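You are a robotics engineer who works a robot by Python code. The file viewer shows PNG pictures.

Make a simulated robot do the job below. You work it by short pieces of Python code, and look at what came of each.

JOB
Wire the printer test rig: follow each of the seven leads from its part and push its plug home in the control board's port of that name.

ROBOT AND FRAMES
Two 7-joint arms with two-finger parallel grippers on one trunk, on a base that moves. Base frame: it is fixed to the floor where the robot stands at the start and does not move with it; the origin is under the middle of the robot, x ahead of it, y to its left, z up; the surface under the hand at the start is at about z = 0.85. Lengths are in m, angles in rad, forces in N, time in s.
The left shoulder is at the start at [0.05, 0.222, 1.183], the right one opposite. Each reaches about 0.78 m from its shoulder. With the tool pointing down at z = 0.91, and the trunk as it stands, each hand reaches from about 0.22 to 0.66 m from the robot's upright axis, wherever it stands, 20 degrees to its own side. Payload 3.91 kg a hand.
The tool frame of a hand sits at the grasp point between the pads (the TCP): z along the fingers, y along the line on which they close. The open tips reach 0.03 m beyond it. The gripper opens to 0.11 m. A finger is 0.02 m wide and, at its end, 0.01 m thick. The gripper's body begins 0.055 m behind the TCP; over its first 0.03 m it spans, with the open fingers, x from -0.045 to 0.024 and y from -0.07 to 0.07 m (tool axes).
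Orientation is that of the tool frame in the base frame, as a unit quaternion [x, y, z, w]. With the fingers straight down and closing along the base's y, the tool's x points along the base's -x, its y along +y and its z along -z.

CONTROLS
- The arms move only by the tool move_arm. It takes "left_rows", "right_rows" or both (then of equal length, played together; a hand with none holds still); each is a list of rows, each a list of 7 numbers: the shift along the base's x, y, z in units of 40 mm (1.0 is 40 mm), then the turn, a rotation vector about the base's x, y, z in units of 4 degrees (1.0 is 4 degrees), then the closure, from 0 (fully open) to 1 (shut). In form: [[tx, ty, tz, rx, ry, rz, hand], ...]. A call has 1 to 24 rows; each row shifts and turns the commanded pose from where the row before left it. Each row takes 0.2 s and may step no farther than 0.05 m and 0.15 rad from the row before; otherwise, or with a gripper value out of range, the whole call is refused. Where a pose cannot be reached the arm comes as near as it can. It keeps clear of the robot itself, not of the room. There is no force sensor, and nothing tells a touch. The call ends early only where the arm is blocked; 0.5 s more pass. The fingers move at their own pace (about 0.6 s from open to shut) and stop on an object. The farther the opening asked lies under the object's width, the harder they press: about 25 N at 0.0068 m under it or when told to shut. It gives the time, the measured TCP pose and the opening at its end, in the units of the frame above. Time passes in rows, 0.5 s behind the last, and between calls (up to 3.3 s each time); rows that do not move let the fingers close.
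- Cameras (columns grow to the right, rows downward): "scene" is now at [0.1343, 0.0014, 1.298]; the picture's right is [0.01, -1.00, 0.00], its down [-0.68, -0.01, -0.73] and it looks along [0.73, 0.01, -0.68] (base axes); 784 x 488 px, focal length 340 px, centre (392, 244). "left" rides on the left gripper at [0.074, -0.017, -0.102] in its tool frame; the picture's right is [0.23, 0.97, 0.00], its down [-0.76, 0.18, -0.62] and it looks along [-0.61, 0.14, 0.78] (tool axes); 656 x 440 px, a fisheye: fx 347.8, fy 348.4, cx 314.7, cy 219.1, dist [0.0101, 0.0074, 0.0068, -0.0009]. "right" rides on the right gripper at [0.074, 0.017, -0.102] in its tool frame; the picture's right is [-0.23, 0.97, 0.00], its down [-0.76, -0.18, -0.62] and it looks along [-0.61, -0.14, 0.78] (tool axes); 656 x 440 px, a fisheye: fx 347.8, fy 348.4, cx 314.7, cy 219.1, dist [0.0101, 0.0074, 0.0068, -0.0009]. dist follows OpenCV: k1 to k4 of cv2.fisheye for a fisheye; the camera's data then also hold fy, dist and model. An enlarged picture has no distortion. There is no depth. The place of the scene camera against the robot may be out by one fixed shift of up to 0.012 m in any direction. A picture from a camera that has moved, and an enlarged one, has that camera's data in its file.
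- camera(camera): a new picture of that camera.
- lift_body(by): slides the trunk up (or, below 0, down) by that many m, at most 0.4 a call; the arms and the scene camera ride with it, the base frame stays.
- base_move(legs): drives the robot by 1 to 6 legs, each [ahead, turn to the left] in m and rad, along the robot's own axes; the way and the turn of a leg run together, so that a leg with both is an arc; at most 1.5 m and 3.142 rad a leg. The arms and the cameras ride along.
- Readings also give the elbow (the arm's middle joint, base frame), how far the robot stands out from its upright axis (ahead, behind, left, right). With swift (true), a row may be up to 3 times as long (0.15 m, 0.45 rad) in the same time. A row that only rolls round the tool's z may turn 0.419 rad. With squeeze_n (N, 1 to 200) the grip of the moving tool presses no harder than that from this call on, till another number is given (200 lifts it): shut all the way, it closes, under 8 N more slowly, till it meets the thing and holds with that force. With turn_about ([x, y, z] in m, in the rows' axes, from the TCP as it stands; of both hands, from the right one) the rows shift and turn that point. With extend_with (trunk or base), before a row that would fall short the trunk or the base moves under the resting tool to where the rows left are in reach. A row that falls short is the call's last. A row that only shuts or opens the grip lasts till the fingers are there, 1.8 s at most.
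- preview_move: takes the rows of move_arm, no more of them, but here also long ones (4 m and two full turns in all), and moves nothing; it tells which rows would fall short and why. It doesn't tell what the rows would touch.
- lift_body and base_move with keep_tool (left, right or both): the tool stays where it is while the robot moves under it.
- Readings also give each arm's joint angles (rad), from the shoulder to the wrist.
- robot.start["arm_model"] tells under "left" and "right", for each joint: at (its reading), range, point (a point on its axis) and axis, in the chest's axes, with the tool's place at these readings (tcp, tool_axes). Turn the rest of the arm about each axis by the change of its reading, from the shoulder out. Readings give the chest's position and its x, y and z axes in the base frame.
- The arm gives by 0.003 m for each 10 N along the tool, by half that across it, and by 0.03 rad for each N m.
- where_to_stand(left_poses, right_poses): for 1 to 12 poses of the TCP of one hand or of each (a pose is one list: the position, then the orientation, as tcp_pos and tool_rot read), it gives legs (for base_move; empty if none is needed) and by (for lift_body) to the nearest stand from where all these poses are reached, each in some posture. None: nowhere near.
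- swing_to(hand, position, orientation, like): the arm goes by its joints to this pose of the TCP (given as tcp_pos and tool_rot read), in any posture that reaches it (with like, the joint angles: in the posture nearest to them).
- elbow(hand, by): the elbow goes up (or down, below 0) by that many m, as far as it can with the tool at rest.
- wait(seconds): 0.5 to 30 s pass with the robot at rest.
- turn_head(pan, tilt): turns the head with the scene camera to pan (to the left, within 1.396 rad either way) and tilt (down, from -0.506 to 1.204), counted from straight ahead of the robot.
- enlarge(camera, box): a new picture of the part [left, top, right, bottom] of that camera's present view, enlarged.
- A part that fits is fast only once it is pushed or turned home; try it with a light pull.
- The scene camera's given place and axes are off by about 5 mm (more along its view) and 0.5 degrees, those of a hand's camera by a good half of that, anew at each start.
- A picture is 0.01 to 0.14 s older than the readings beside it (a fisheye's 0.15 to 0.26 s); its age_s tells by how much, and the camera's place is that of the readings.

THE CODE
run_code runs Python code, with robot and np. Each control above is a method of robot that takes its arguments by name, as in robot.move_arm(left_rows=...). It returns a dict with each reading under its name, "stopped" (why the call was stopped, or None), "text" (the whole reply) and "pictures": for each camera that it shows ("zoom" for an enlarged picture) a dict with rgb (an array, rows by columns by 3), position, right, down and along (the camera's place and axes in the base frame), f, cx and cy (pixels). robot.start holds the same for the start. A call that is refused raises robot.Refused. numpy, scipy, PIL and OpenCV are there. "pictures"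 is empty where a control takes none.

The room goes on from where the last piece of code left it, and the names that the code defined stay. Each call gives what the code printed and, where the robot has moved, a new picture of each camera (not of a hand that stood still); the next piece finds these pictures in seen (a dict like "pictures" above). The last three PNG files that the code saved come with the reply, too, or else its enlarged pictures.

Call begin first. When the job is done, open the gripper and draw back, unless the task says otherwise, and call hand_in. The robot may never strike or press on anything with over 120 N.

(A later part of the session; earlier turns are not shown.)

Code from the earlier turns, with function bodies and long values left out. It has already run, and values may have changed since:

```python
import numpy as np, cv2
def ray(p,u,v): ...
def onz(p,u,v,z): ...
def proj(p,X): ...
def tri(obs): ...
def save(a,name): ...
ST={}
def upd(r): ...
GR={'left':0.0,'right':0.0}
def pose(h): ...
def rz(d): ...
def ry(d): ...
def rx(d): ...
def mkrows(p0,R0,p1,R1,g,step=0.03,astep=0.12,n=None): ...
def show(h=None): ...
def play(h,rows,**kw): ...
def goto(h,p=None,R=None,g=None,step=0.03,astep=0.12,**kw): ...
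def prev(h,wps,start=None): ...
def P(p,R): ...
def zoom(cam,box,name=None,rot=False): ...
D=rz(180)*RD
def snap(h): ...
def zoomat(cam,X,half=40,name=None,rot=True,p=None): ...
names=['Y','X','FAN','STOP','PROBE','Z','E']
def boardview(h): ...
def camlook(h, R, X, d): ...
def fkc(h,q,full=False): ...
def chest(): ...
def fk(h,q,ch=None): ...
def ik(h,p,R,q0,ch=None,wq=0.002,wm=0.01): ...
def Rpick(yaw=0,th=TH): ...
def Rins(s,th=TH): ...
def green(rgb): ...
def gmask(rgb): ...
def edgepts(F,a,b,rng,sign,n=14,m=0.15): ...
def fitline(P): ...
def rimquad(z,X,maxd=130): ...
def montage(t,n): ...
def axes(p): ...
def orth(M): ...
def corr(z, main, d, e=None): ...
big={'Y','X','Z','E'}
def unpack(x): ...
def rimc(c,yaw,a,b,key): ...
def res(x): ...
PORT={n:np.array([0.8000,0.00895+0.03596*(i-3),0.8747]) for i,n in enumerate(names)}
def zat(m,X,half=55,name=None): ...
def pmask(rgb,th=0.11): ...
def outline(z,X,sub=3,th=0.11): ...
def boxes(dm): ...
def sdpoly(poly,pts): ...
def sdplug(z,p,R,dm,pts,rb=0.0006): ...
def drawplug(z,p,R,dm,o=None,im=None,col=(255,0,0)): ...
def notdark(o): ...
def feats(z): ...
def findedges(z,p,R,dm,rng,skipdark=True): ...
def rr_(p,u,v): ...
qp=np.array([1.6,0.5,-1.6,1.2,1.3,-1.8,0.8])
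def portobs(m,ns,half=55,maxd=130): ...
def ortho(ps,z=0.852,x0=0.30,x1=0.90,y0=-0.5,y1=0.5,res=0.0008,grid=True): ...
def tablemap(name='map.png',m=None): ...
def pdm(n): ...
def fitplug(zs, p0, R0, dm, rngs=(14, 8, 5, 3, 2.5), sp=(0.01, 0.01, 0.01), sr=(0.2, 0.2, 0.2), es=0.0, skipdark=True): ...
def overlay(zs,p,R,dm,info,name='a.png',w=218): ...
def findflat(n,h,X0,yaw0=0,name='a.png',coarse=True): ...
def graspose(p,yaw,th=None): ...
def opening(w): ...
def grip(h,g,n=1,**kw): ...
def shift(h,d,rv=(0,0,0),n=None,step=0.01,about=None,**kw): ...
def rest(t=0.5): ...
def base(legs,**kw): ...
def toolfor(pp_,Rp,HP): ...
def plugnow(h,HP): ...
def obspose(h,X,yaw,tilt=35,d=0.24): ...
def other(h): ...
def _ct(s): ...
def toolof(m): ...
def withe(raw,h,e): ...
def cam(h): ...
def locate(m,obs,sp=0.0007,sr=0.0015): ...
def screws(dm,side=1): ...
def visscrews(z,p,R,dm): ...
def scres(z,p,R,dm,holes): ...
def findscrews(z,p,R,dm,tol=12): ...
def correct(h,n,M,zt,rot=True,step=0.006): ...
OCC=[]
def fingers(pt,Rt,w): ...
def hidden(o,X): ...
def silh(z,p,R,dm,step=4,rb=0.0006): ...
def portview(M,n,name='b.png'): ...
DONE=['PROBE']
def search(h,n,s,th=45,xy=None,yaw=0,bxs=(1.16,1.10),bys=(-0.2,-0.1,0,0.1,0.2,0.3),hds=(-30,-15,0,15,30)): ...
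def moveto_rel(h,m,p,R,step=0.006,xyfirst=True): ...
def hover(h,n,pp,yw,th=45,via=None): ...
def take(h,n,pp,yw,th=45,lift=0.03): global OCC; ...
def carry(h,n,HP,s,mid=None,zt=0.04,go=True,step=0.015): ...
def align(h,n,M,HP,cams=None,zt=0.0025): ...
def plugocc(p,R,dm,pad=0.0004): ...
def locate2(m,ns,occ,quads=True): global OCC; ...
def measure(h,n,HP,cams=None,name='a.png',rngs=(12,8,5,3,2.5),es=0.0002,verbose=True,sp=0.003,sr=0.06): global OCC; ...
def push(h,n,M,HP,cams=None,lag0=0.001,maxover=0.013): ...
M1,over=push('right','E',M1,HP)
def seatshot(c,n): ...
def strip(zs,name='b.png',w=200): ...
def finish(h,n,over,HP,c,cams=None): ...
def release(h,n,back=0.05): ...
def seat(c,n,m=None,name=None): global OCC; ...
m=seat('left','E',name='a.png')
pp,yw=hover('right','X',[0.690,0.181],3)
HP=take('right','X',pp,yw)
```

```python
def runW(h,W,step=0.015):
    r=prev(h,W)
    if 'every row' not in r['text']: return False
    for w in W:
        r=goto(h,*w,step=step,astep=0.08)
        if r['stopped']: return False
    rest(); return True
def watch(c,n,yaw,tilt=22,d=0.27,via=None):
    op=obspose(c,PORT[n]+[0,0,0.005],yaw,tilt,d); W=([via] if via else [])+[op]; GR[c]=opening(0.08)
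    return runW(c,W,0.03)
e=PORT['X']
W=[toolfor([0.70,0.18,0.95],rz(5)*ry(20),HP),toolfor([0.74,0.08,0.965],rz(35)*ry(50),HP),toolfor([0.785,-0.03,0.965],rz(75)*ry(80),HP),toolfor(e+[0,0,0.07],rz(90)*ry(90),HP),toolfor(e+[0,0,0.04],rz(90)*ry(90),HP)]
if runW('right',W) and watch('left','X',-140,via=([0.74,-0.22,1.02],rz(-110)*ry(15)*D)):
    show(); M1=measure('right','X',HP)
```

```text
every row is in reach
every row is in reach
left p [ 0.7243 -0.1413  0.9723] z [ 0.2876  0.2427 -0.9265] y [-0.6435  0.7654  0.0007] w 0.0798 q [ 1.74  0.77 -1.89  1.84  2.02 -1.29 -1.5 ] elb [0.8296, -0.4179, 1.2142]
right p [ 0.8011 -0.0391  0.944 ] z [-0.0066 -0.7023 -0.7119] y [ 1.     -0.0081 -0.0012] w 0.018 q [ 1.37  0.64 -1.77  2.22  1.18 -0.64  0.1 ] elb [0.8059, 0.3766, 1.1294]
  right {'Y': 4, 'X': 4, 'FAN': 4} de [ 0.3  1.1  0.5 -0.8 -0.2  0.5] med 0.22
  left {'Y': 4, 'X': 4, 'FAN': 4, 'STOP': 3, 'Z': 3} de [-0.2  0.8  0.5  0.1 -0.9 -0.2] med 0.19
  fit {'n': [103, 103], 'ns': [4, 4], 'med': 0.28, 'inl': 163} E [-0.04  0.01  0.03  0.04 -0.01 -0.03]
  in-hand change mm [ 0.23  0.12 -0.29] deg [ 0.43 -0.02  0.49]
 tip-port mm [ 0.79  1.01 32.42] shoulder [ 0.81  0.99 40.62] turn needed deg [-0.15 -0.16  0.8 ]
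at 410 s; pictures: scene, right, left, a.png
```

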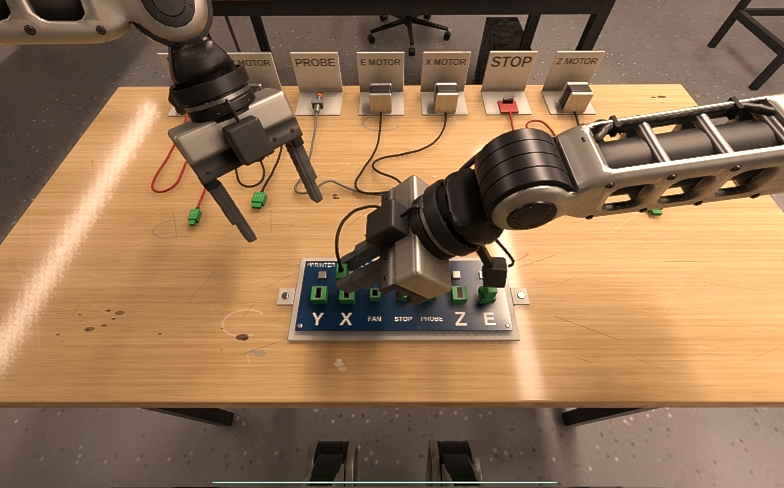

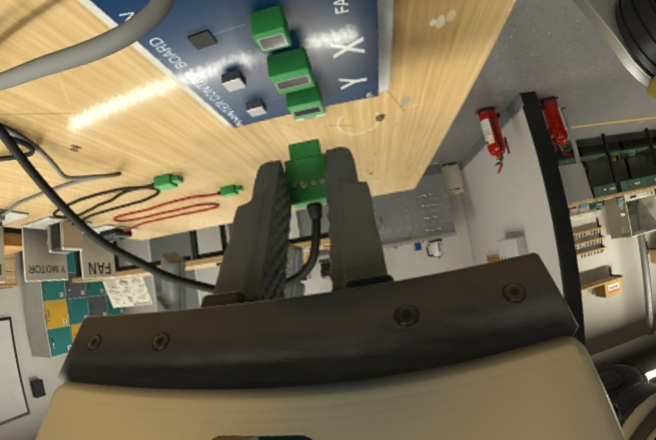

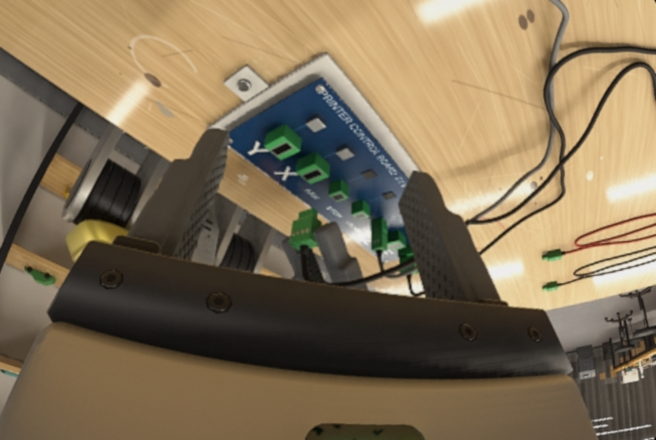

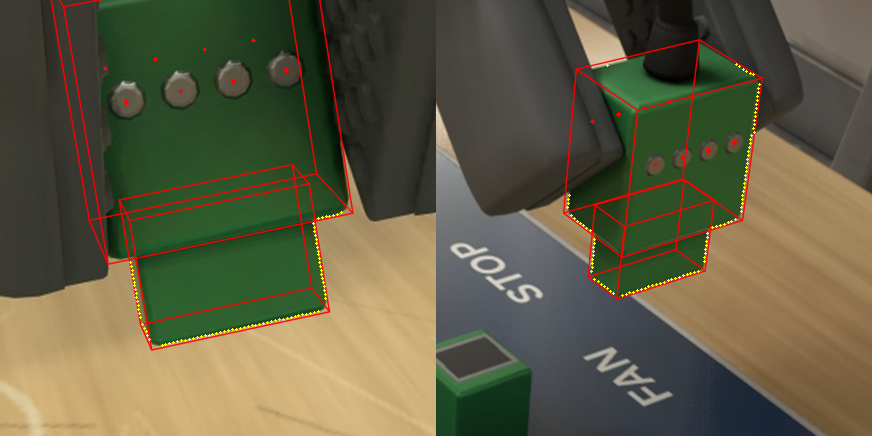

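```python
HP=M1['HP']
correct('right','X',M1,0.014)
M1=measure('right','X',HP,verbose=False)
m=cam('scene'); zat(m,[0.805,0.10,0.925],55,'b.png')
m=cam('left'); zat(m,[0.805,0.10,0.925],55,'c.png');
```

```text
tip-port mm [ 0.78  0.09 14.82] shoulder [ 0.8   0.13 23.02] turn needed deg [ 0.28 -0.2  -0.3 ]
at 412 s; pictures: scene, right, a.png, b.png, c.png
```

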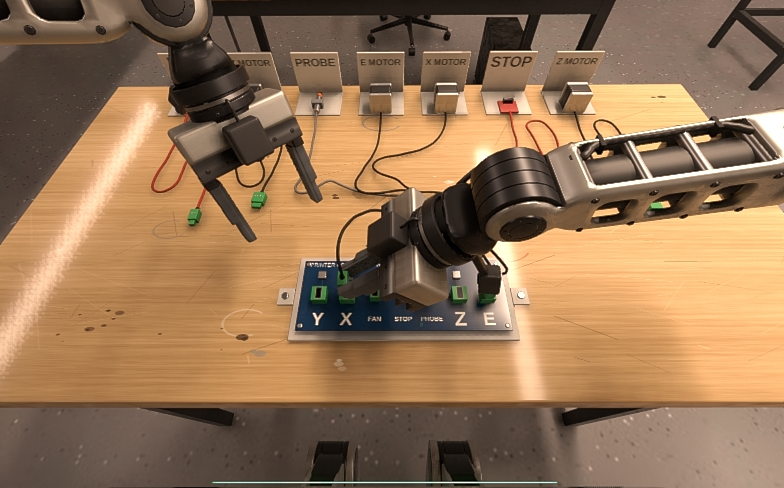

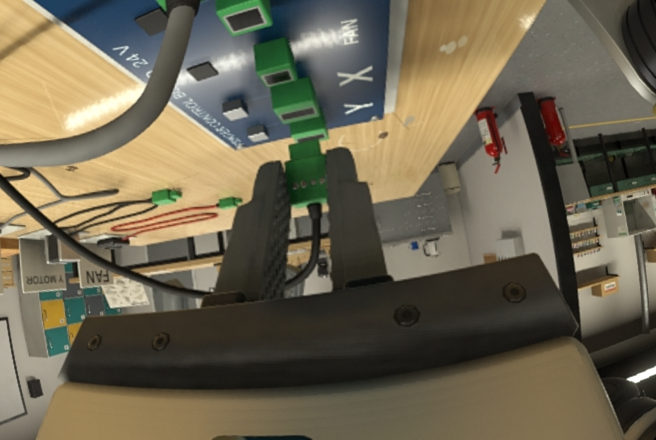

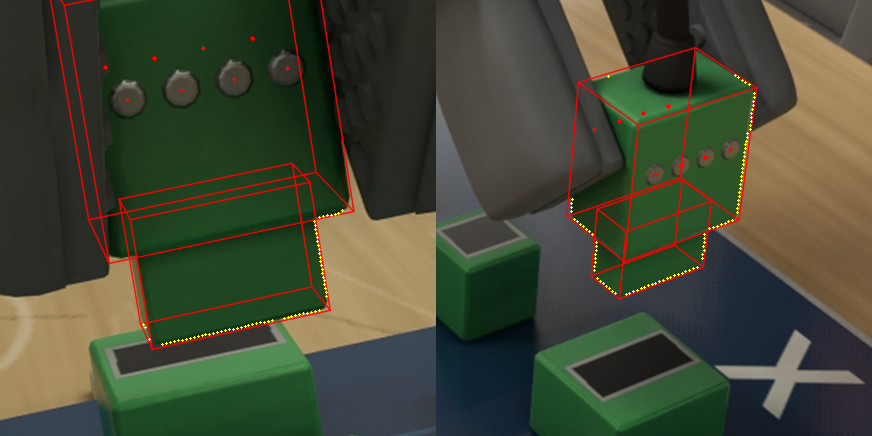

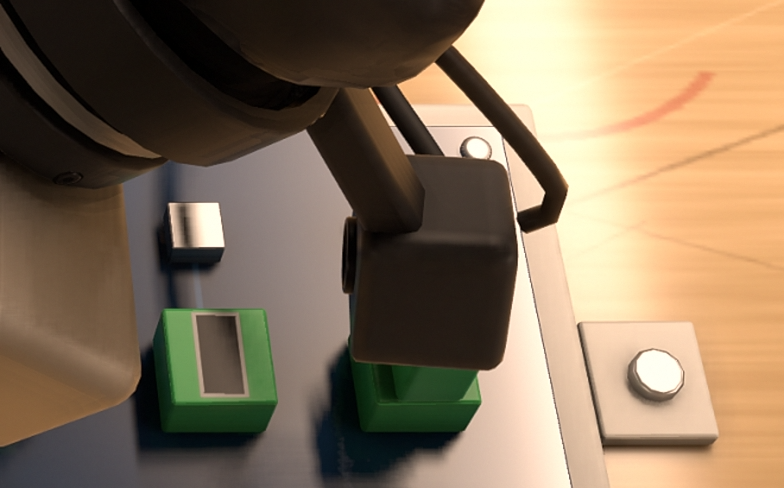

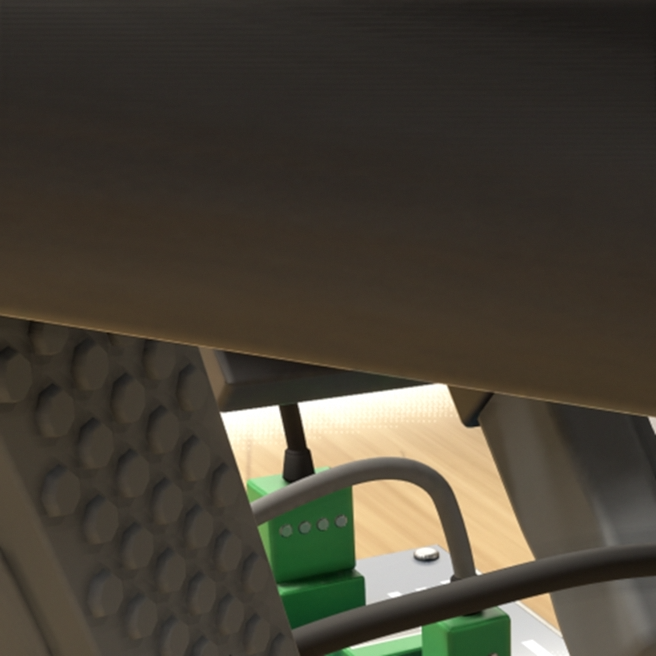

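```python
def enter(h,n,M,HP,cams=None):
    e=M['tip']-PORT[n]
    if np.abs(e[:2]).max()>0.0005: print('not centred'); return M
    shift(h,[-0.5*e[0],-0.5*e[1],-(e[2]+0.0026)],step=0.0012); rest()
    M=measure(h,n,HP,cams=cams,sp=0.001,sr=0.015); portview(M,n); return M
M1=align('right','X',M1,HP)
M1=enter('right','X',M1,HP)
```

```text
right {'Y': 0, 'X': 4, 'FAN': 4, 'STOP': 4} de [ 1.   0.4 -0.1 -0.6 -0.3  0.4] med 0.28
  left {'Y': 4, 'X': 3, 'FAN': 0, 'STOP': 3, 'Z': 3} de [-0.3  0.5  0.7 -0.4 -0.5 -0.2] med 0.15
  fit {'n': [42, 91], 'ns': [4, 4], 'med': 0.27, 'inl': 104} E [-0.01  0.01  0.02  0.01 -0.01 -0.02]
  in-hand change mm [-0.02  0.02 -0.1 ] deg [-0.11 -0.27 -0.21]
 tip-port mm [-0.48 -0.34  3.81] shoulder [-0.51 -0.33 12.01] turn needed deg [0.12 0.21 0.01]
 tip-port mm [-0.48  0.01  2.7 ] shoulder [-0.5   0.01 10.9 ] turn needed deg [0.05 0.12 0.37]
 tip-port mm [-0.29  0.17  2.28] shoulder [-0.28  0.19 10.48] turn needed deg [ 0.09 -0.03 -0.14]
  right {'Y': 0, 'X': 2, 'FAN': 4, 'STOP': 4} de [-0.   0.7  0.4  1.2  0.1  0.2] med 0.16
  left {'Y': 4, 'X': 2, 'FAN': 0, 'STOP': 3, 'Z': 3} de [-0.2  0.6  0.6 -0.1 -0.5 -0. ] med 0.17
  fit {'n': [34, 55], 'ns': [4, 4], 'med': 0.19, 'inl': 80} E [-0.01  0.    0.    0.01  0.    0.01]
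  in-hand change mm [-0.09  0.02 -0.19] deg [-0.1   0.3   0.37]
 tip-port mm [-0.17  0.02 -1.46] shoulder [-0.25 -0.04  6.74] turn needed deg [-0.41  0.53  0.49]
at 417 s; pictures: scene, right, a.png, b.png
```

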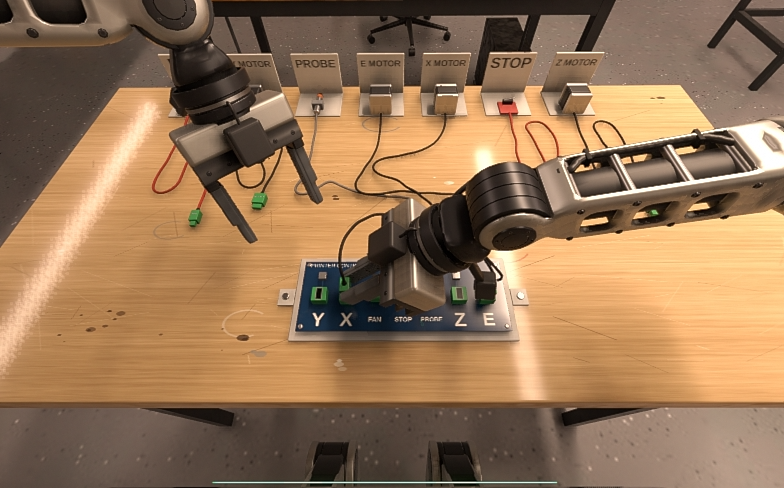

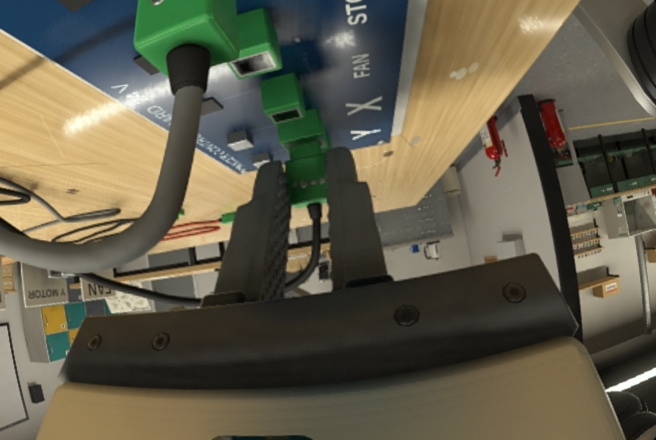

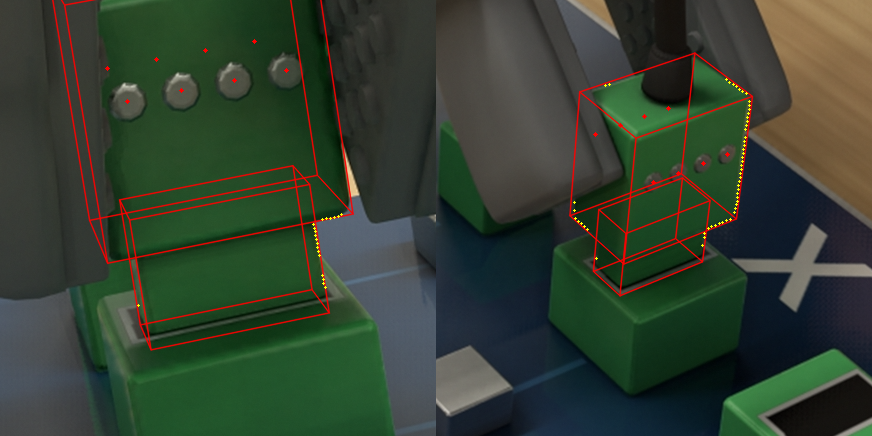

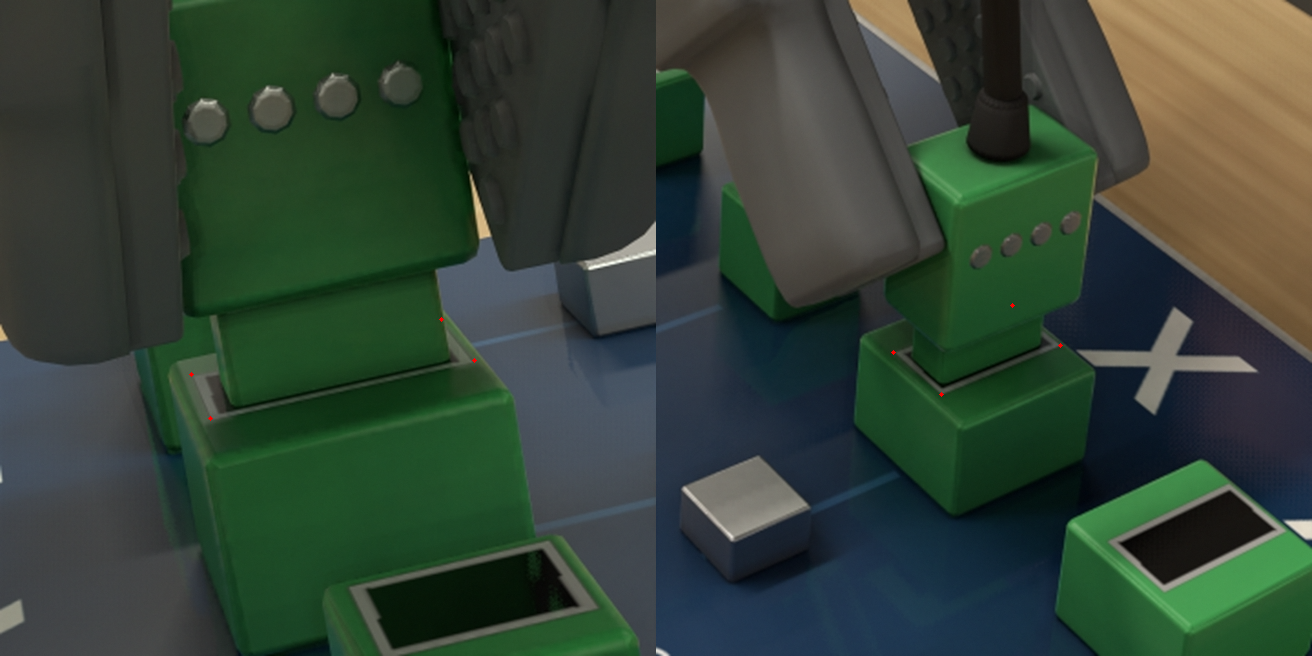

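```python
M1,over=push('right','X',M1,HP)
if M1['p'][2]-PORT['X'][2]<0.0008: finish('right','X',over-0.0008,HP,'left')
```

```text
tip-port mm [-0.1   0.06 -3.48] shoulder [-0.17  0.04  4.72] turn needed deg [-0.11  0.43  0.49]
   over-travel mm 4.0 slip [ 0.   0.  -0.3] 0.5
 tip-port mm [-0.06  0.06 -6.11] shoulder [-0.13  0.05  2.09] turn needed deg [-0.11  0.55  0.58]
   over-travel mm 4.3 slip [-0.   0.1 -0.3] 0.6
 tip-port mm [-0.09 -0.02 -7.93] shoulder [-0.15 -0.04  0.27] turn needed deg [-0.15  0.42  0.29]
   over-travel mm 5.5 slip [ 0.   0.  -0.3] 0.7
 tip-port mm [-0.11 -0.1  -7.94] shoulder [-0.14 -0.08  0.26] turn needed deg [0.16 0.24 0.28]
 tip-port mm [-0.13 -0.04 -7.99] shoulder [-0.21 -0.14  0.21] turn needed deg [-0.67  0.5   0.4 ]
at 427 s; pictures: scene, right, a.png, b.png
```

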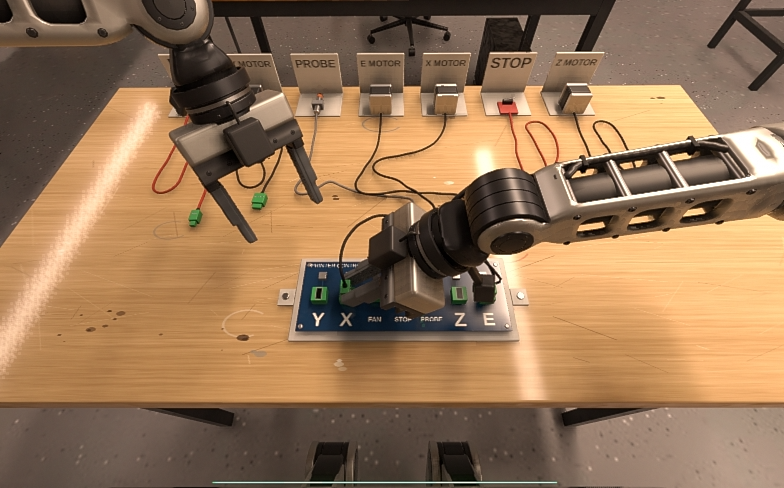

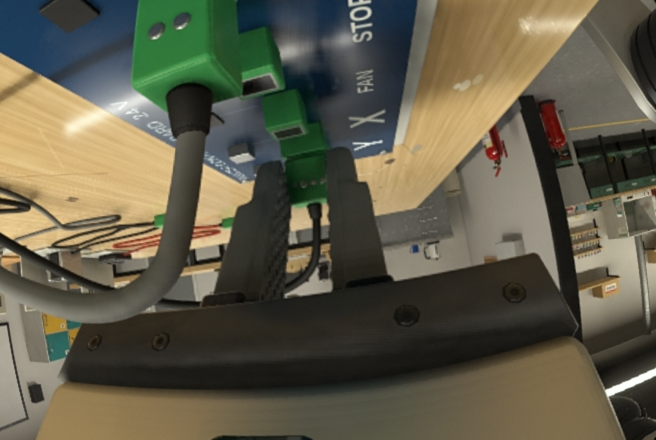

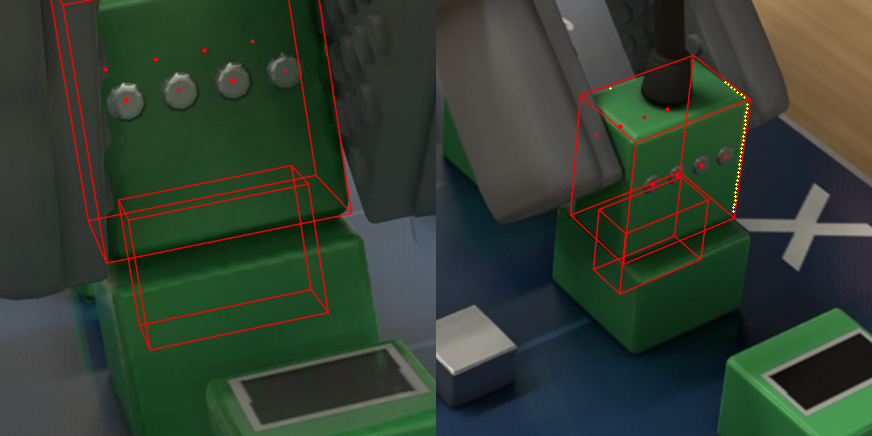

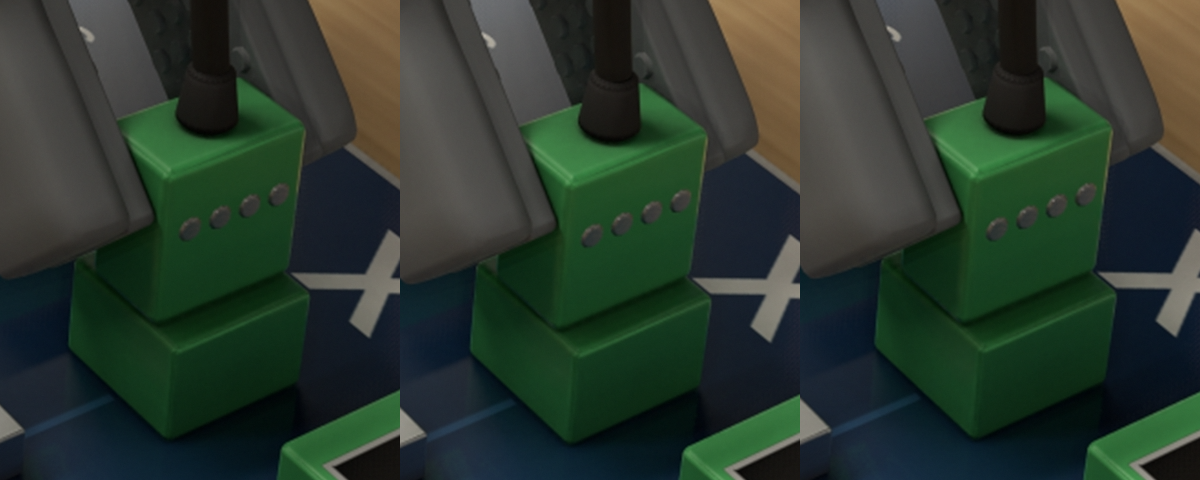

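```python
def release(h,n,back=0.04):
    grip(h,opening(pdm(n)[1]+0.011)); rest()
    shift(h,[0,0,0.009],step=0.005)
    t=pose(h)[1].apply([0,0,1]); shift(h,-t*back,step=0.008); shift(h,[0,0,0.03],step=0.01); rest()
    if n not in DONE: DONE.append(n)
release('right','X')
m=seat('left','X',name='a.png')
goto('right',[0.80,0.15,1.05],step=0.02); goto('right',[0.78,0.32,1.08],D)
goto('left',[0.78,-0.30,1.06],rz(-70)*D); rest()
tablemap();
```

```text
X seat mm [-0.01  0.01  0.09] {'n': [55], 'ns': [4], 'med': 0.3, 'inl': 43}
at 441 s; pictures: scene, right, left, a.png, map.png
```

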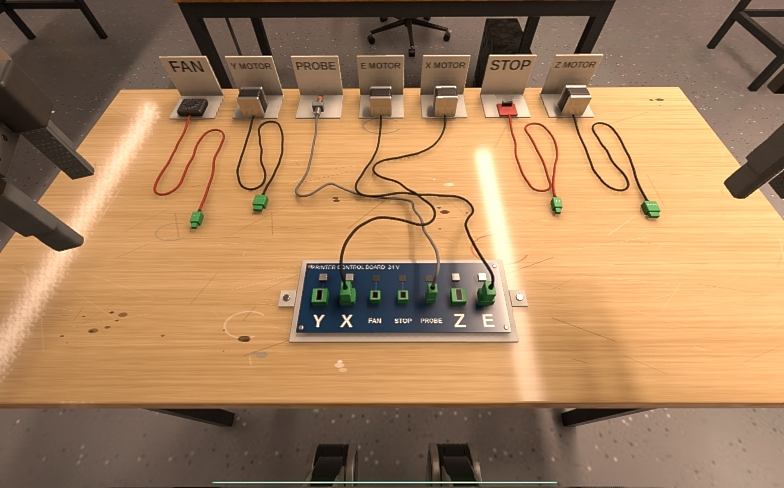

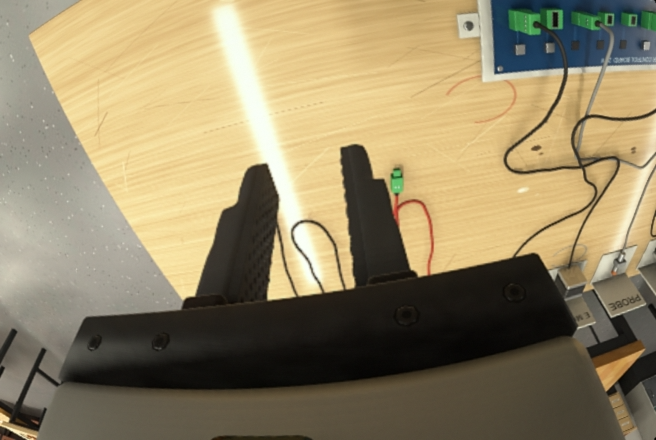

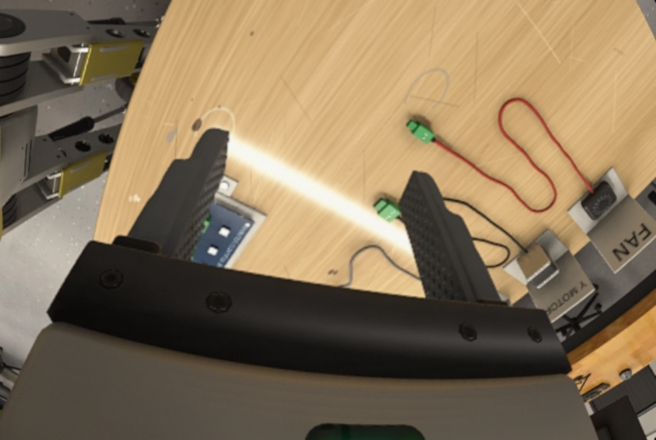

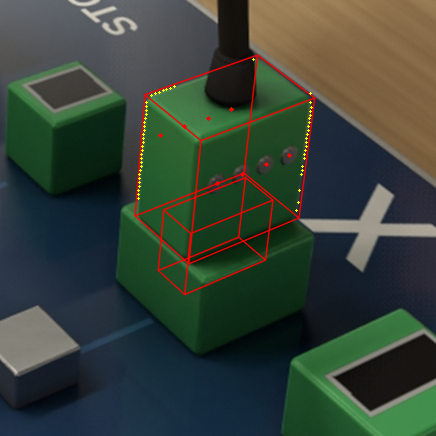

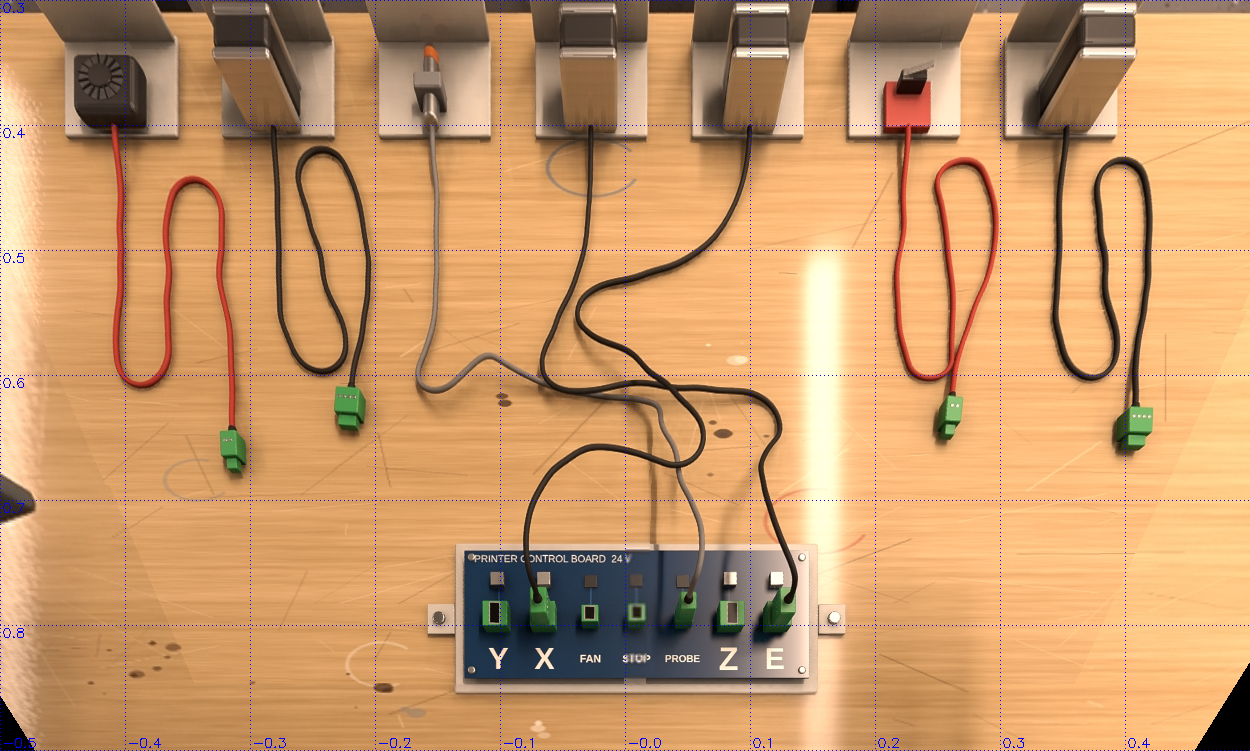

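```python
def stage(h,n,xy,yaw0,txy,tyaw,lift=0.014):
    w=0.034 if n in big else 0.028
    c=np.array([xy[0]-0.01,xy[1],0.925]); tc=np.array([txy[0],txy[1],0.8825])+rz(tyaw).apply([-0.0097,0,0])
    r=prev(h,[(c+[0.03,0,0.08],rz(yaw0)*D),(c,rz(yaw0)*D),(c-[0,0,0.043],rz(yaw0)*D),(tc,rz(tyaw)*D)])
    if 'every row' not in r['text']: return None
    goto(h,c+[0.03,0,0.08],rz(yaw0)*D,g=opening(w)); goto(h,c,rz(yaw0)*D,step=0.02); rest()
    pp,yw=findflat(n,h,xy,yaw0,name='b.png')
    c=np.array([pp[0],pp[1],0.8825])+rz(yw).apply([-0.0097,0,0])
    moveto_rel(h,cam(h),c,rz(yw)*D)
    grip(h,1.0); rest(); print('width',ST[h+'_width'])
    if abs(ST[h+'_width']-pdm(n)[1])>0.0025: return None
    shift(h,[0,0,lift],step=0.006)
    shift(h,tc-c,[0,0,np.radians(tyaw-yw)],step=0.008)
    shift(h,[0,0,-lift],step=0.004); rest()
    grip(h,opening(w)); rest()
    shift(h,[0,0,0.045],step=0.01); rest()
    return findflat(n,h,txy,tyaw)
gp,gR=graspose([0.712,-0.185],8); print(ik('left',gp,gR,qp))
pp,yw=stage('left','Y',[0.637,-0.221],0,[0.712,-0.185],8)
```

```text
(array([ 1.4281,  0.4269, -1.9829,  1.0207,  2.2064, -1.724 ,  0.6425]), np.float64(1.8033310936041378e-05), np.float64(0.2831739885084785))
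every row is in reach
Y plug [ 0.6365 -0.2181  0.8551] yaw,pitch,roll [-4.9831 -0.1313  0.3432] {'n': [172], 'ns': [4], 'med': 0.16, 'inl': 139}
width 0.0178
Y plug [ 0.7104 -0.1861  0.8552] yaw,pitch,roll [ 1.842  -0.1674  0.4867] {'n': [198], 'ns': [4], 'med': 0.18, 'inl': 168}
at 458 s; pictures: scene, left, b.png, a.png
```

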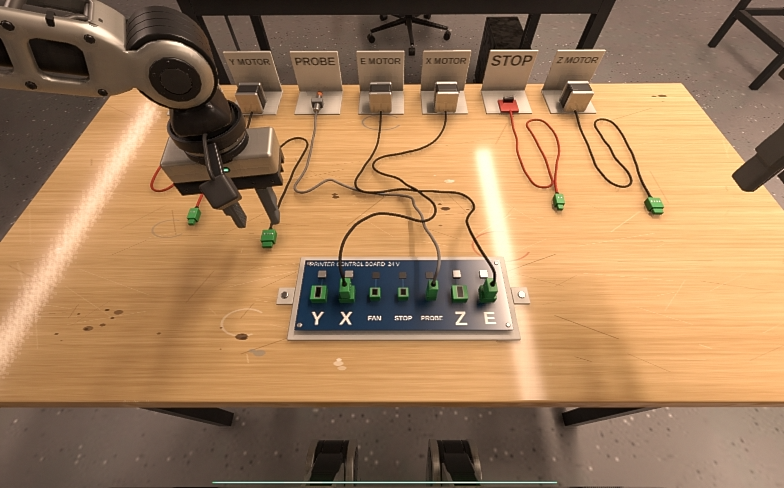

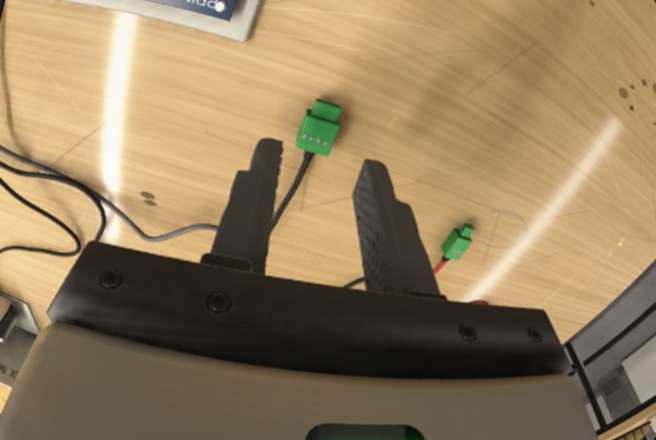

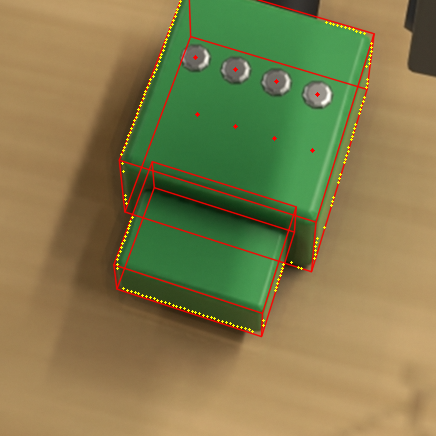

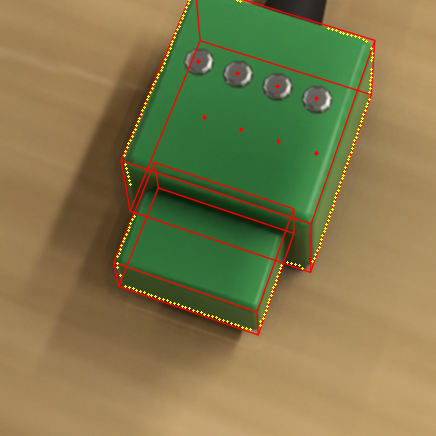

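```python
shift('left',[0,0,0.05],step=0.02)
pp,yw=hover('left','Y',pp,yw)
HP=take('left','Y',pp,yw)
e=PORT['Y']
W=[toolfor([0.72,-0.18,0.93],rz(-5)*ry(25),HP),toolfor([0.765,-0.15,0.945],rz(-45)*ry(60),HP),toolfor(e+[0,-0.01,0.065],rz(-90)*ry(90),HP),toolfor(e+[0,0,0.04],rz(-90)*ry(90),HP)]
if abs(ST['left_width']-0.018)<0.002 and runW('left',W) and watch('right','Y',140,15,0.32,via=([0.72,0.15,1.06],rz(100)*ry(10)*D)):
    show(); M1=measure('left','Y',HP,name='b.png')
```

```text
every row is in reach
Y plug [ 0.7124 -0.186   0.8547] yaw,pitch,roll [ 2.2426 -0.1984 -1.185 ] {'n': [167], 'ns': [4], 'med': 0.25, 'inl': 127}
Y plug [ 0.7116 -0.1858  0.8558] yaw,pitch,roll [2.1784 0.1868 0.5622] {'n': [226], 'ns': [4], 'med': 0.31, 'inl': 195}
left p [ 0.6831 -0.1866  0.8943] z [ 0.7069  0.0282 -0.7068] y [ 0.0423 -0.9991  0.0024] w 0.0361 q [ 1.5   0.4  -2.04  1.05  2.23 -1.76  0.59] elb [0.772, -0.3265, 1.1528]
width 0.018
in hand [ 0.0037 -0.0004  0.0386] vs plan mm [ 0.4947 -0.4283  1.1479] [-0.3302  0.1107 -0.4992] {'n': [99], 'ns': [4], 'med': 0.05, 'inl': 95}
every row is in reach
every row is in reach
left p [ 0.7986 -0.1241  0.9433] z [-0.0025  0.7103 -0.7039] y [-1.      0.0044  0.0079] w 0.018 q [ 1.6   1.2  -2.05  2.3   1.84 -0.56 -0.81] elb [0.9274, -0.4993, 1.1784]
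right p [0.7107 0.001  1.0187] z [ 0.1958 -0.1631 -0.967 ] y [0.649  0.7608 0.003 ] w 0.0805 q [ 1.5   0.36 -1.42  1.68  1.75 -1.59 -1.11] elb [0.7683, 0.3017, 1.1601]
  left {'Y': 4, 'FAN': 0, 'STOP': 1, 'Z': 0} de [ 0.5 -0.8 -0.1  1.  -0.3 -0.2] med 0.05
  right {'Y': 4, 'FAN': 4, 'STOP': 4, 'Z': 4} de [ 0.4 -0.4 -0.1  0.1 -0.9 -0.5] med 0.11
  fit {'n': [59, 88], 'ns': [3, 4], 'med': 0.32, 'inl': 119} E [-0.   -0.05  0.11  0.    0.05 -0.11]
  in-hand change mm [ 0.26 -0.1  -0.17] deg [ 0.37 -0.16 -0.09]
 tip-port mm [ 0.16 -1.69 31.11] shoulder [ 0.16 -1.75 39.31] turn needed deg [-0.43  0.01 -0.09]
at 487 s; pictures: scene, right, left, a.png, b.png
```

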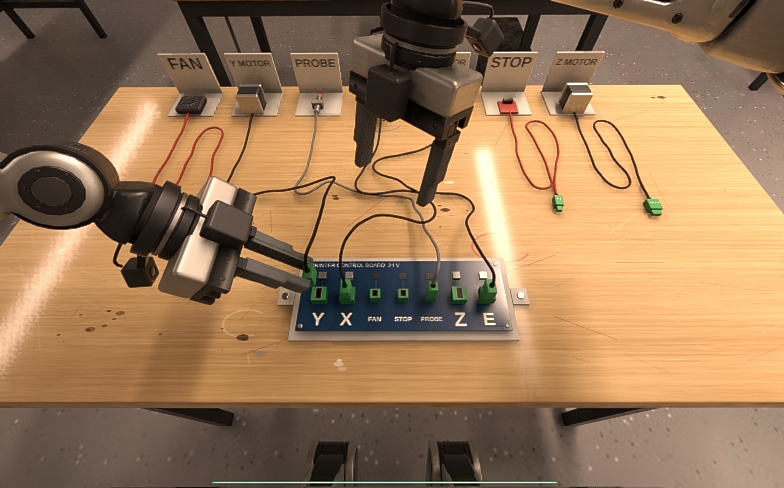

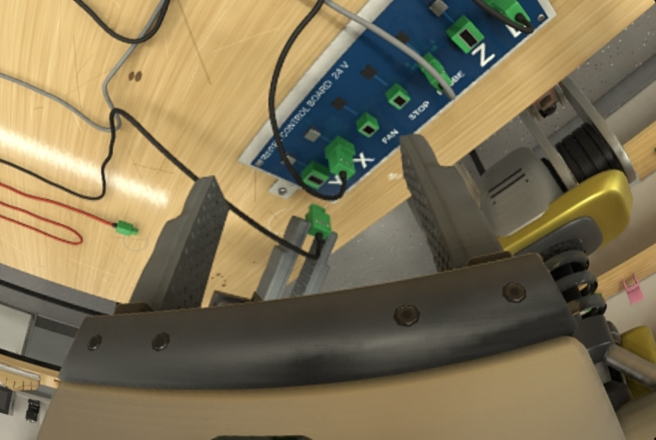

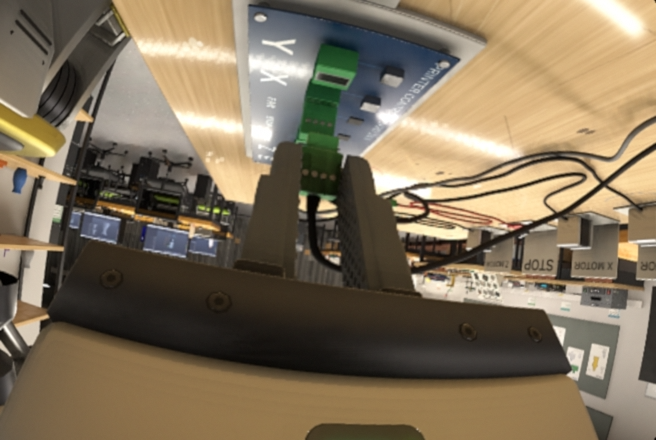

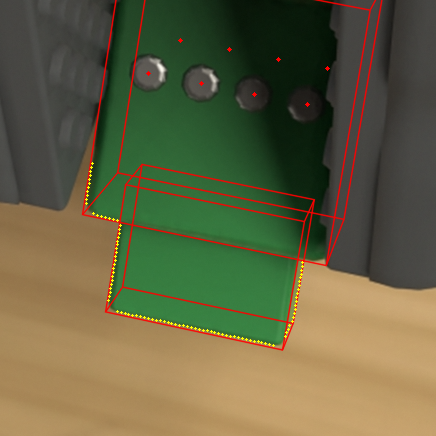

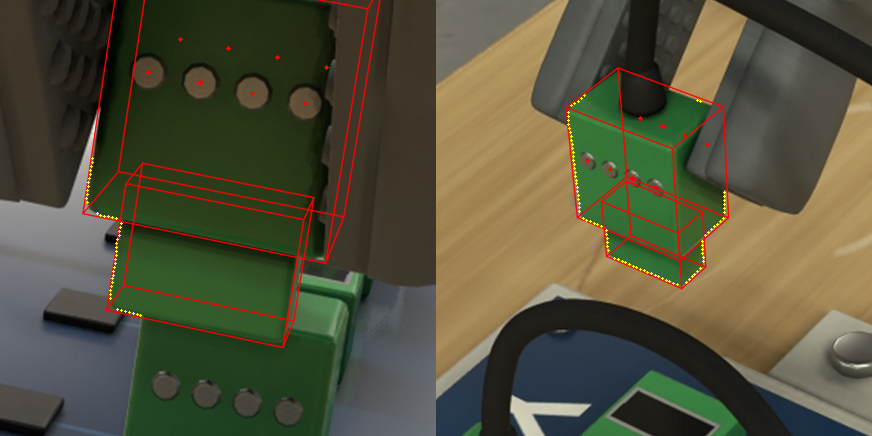

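```python
HP=M1['HP']
M1=align('left','Y',M1,HP)
M1=enter('left','Y',M1,HP)
```

```text
left {'Y': 4, 'FAN': 0, 'STOP': 0, 'Z': 0} de [ 0.3  0.3  0.6  0.2 -0.1 -0.2] med 0.08
  right {'Y': 2, 'FAN': 4, 'STOP': 4, 'Z': 4} de [ 0.4 -0.3 -0.1  0.  -0.8 -0.5] med 0.13
  fit {'n': [54, 46], 'ns': [3, 0], 'med': 0.25, 'inl': 91} E [ 0.04 -0.01  0.04 -0.05 -0.   -0.04]
  in-hand change mm [ 0.06  0.03 -0.31] deg [-0.34 -0.15 -0.13]
 tip-port mm [0.44 0.43 3.55] shoulder [ 0.45  0.42 11.75] turn needed deg [-0.08 -0.09 -0.34]
 tip-port mm [-0.43  0.38  2.5 ] shoulder [-0.41  0.41 10.7 ] turn needed deg [ 0.23 -0.14 -0.14]
 tip-port mm [ 0.53 -0.88  2.21] shoulder [ 0.56 -0.86 10.41] turn needed deg [ 0.14 -0.17 -0.26]
 tip-port mm [0.79 0.07 2.74] shoulder [ 0.83  0.06 10.94] turn needed deg [-0.04 -0.22 -0.31]
 tip-port mm [-0.25  0.04  2.76] shoulder [-0.22  0.05 10.96] turn needed deg [ 0.05 -0.19 -0.17]
  left {'Y': 1, 'FAN': 0, 'STOP': 0, 'Z': 0} de [-0.1  0.   0.   0.   0.   0.1] med 0.11
  right {'Y': 1, 'FAN': 4, 'STOP': 4, 'Z': 4} de [ 0.5 -0.2 -0.   0.8 -1.  -0.9] med 0.11
  fit {'n': [49, 28], 'ns': [3, 2], 'med': 0.27, 'inl': 59} E [ 0.1   0.01  0.08 -0.11 -0.   -0.08]
  in-hand change mm [-0.11  0.2   0.12] deg [-0.44  0.13 -0.05]
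 tip-port mm [-0.82  0.13 -1.26] shoulder [-0.77  0.14  6.94] turn needed deg [ 0.05 -0.34 -0.45]
at 494 s; pictures: scene, left, a.png, b.png
```

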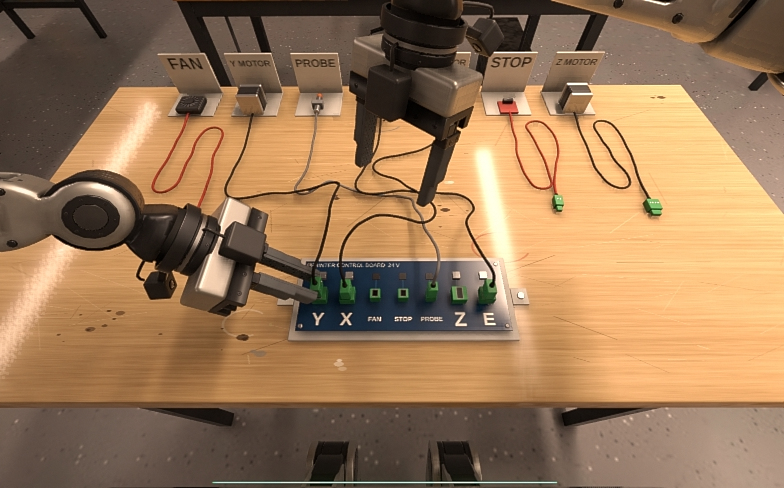

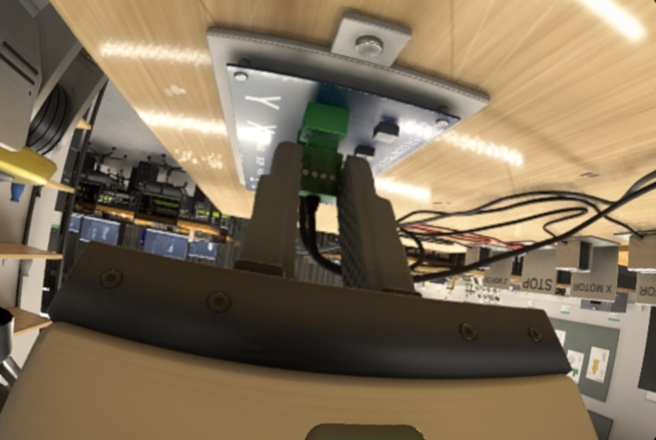

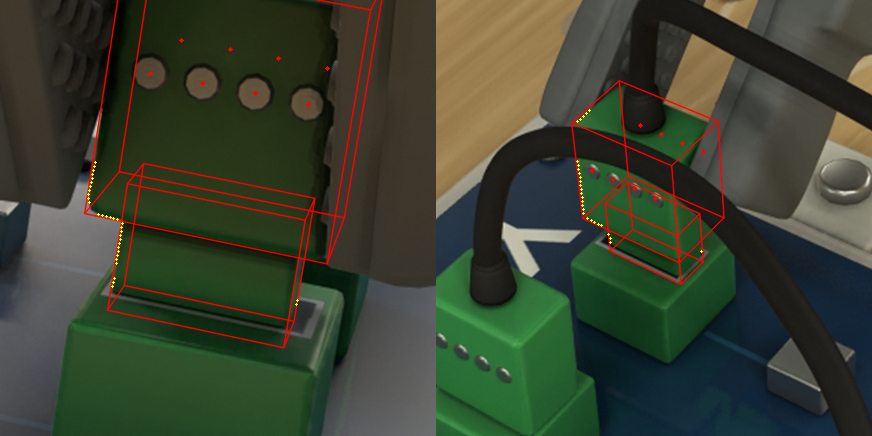

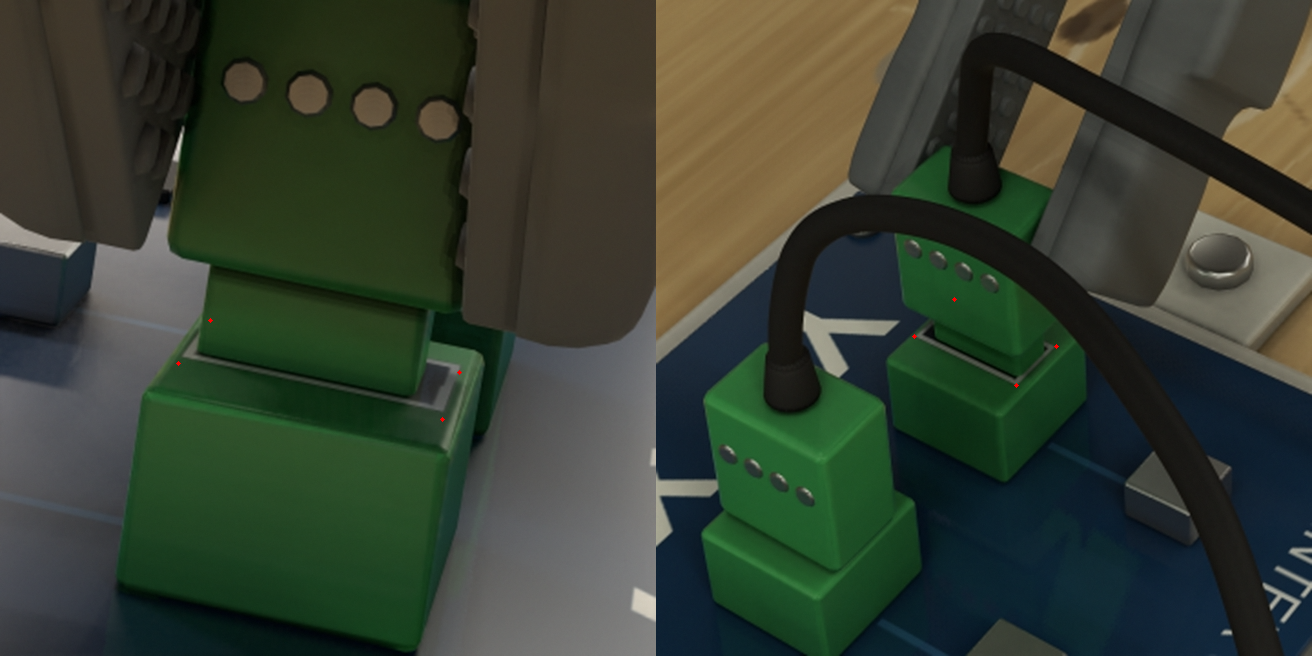

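```python
M1,over=push('left','Y',M1,HP)
if M1['p'][2]-PORT['Y'][2]<0.0009: finish('left','Y',over-0.0008,HP,'right')
```

```text
tip-port mm [-0.26  0.21 -3.98] shoulder [-0.22  0.22  4.22] turn needed deg [ 0.05 -0.34  0.12]
   over-travel mm 3.3 slip [ 0.5  0.2 -1.4] 0.5
 tip-port mm [-0.61  0.47 -7.54] shoulder [-0.55  0.46  0.66] turn needed deg [-0.02 -0.37 -0.1 ]
   over-travel mm 2.7 slip [ 0.1  0.2 -0.1] 0.3
 tip-port mm [-0.67  0.42 -8.24] shoulder [-0.62  0.41 -0.04] turn needed deg [-0.09 -0.41 -0.02]
   over-travel mm 5.0 slip [ 0.1  0.1 -0.7] 0.5
 tip-port mm [-1.04  0.85 -8.04] shoulder [-0.97  0.76  0.16] turn needed deg [-0.6  -0.48  0.05]
 tip-port mm [-0.74  0.54 -8.09] shoulder [-0.72  0.56  0.11] turn needed deg [ 0.16 -0.16  0.07]
at 505 s; pictures: scene, left, a.png, b.png
```

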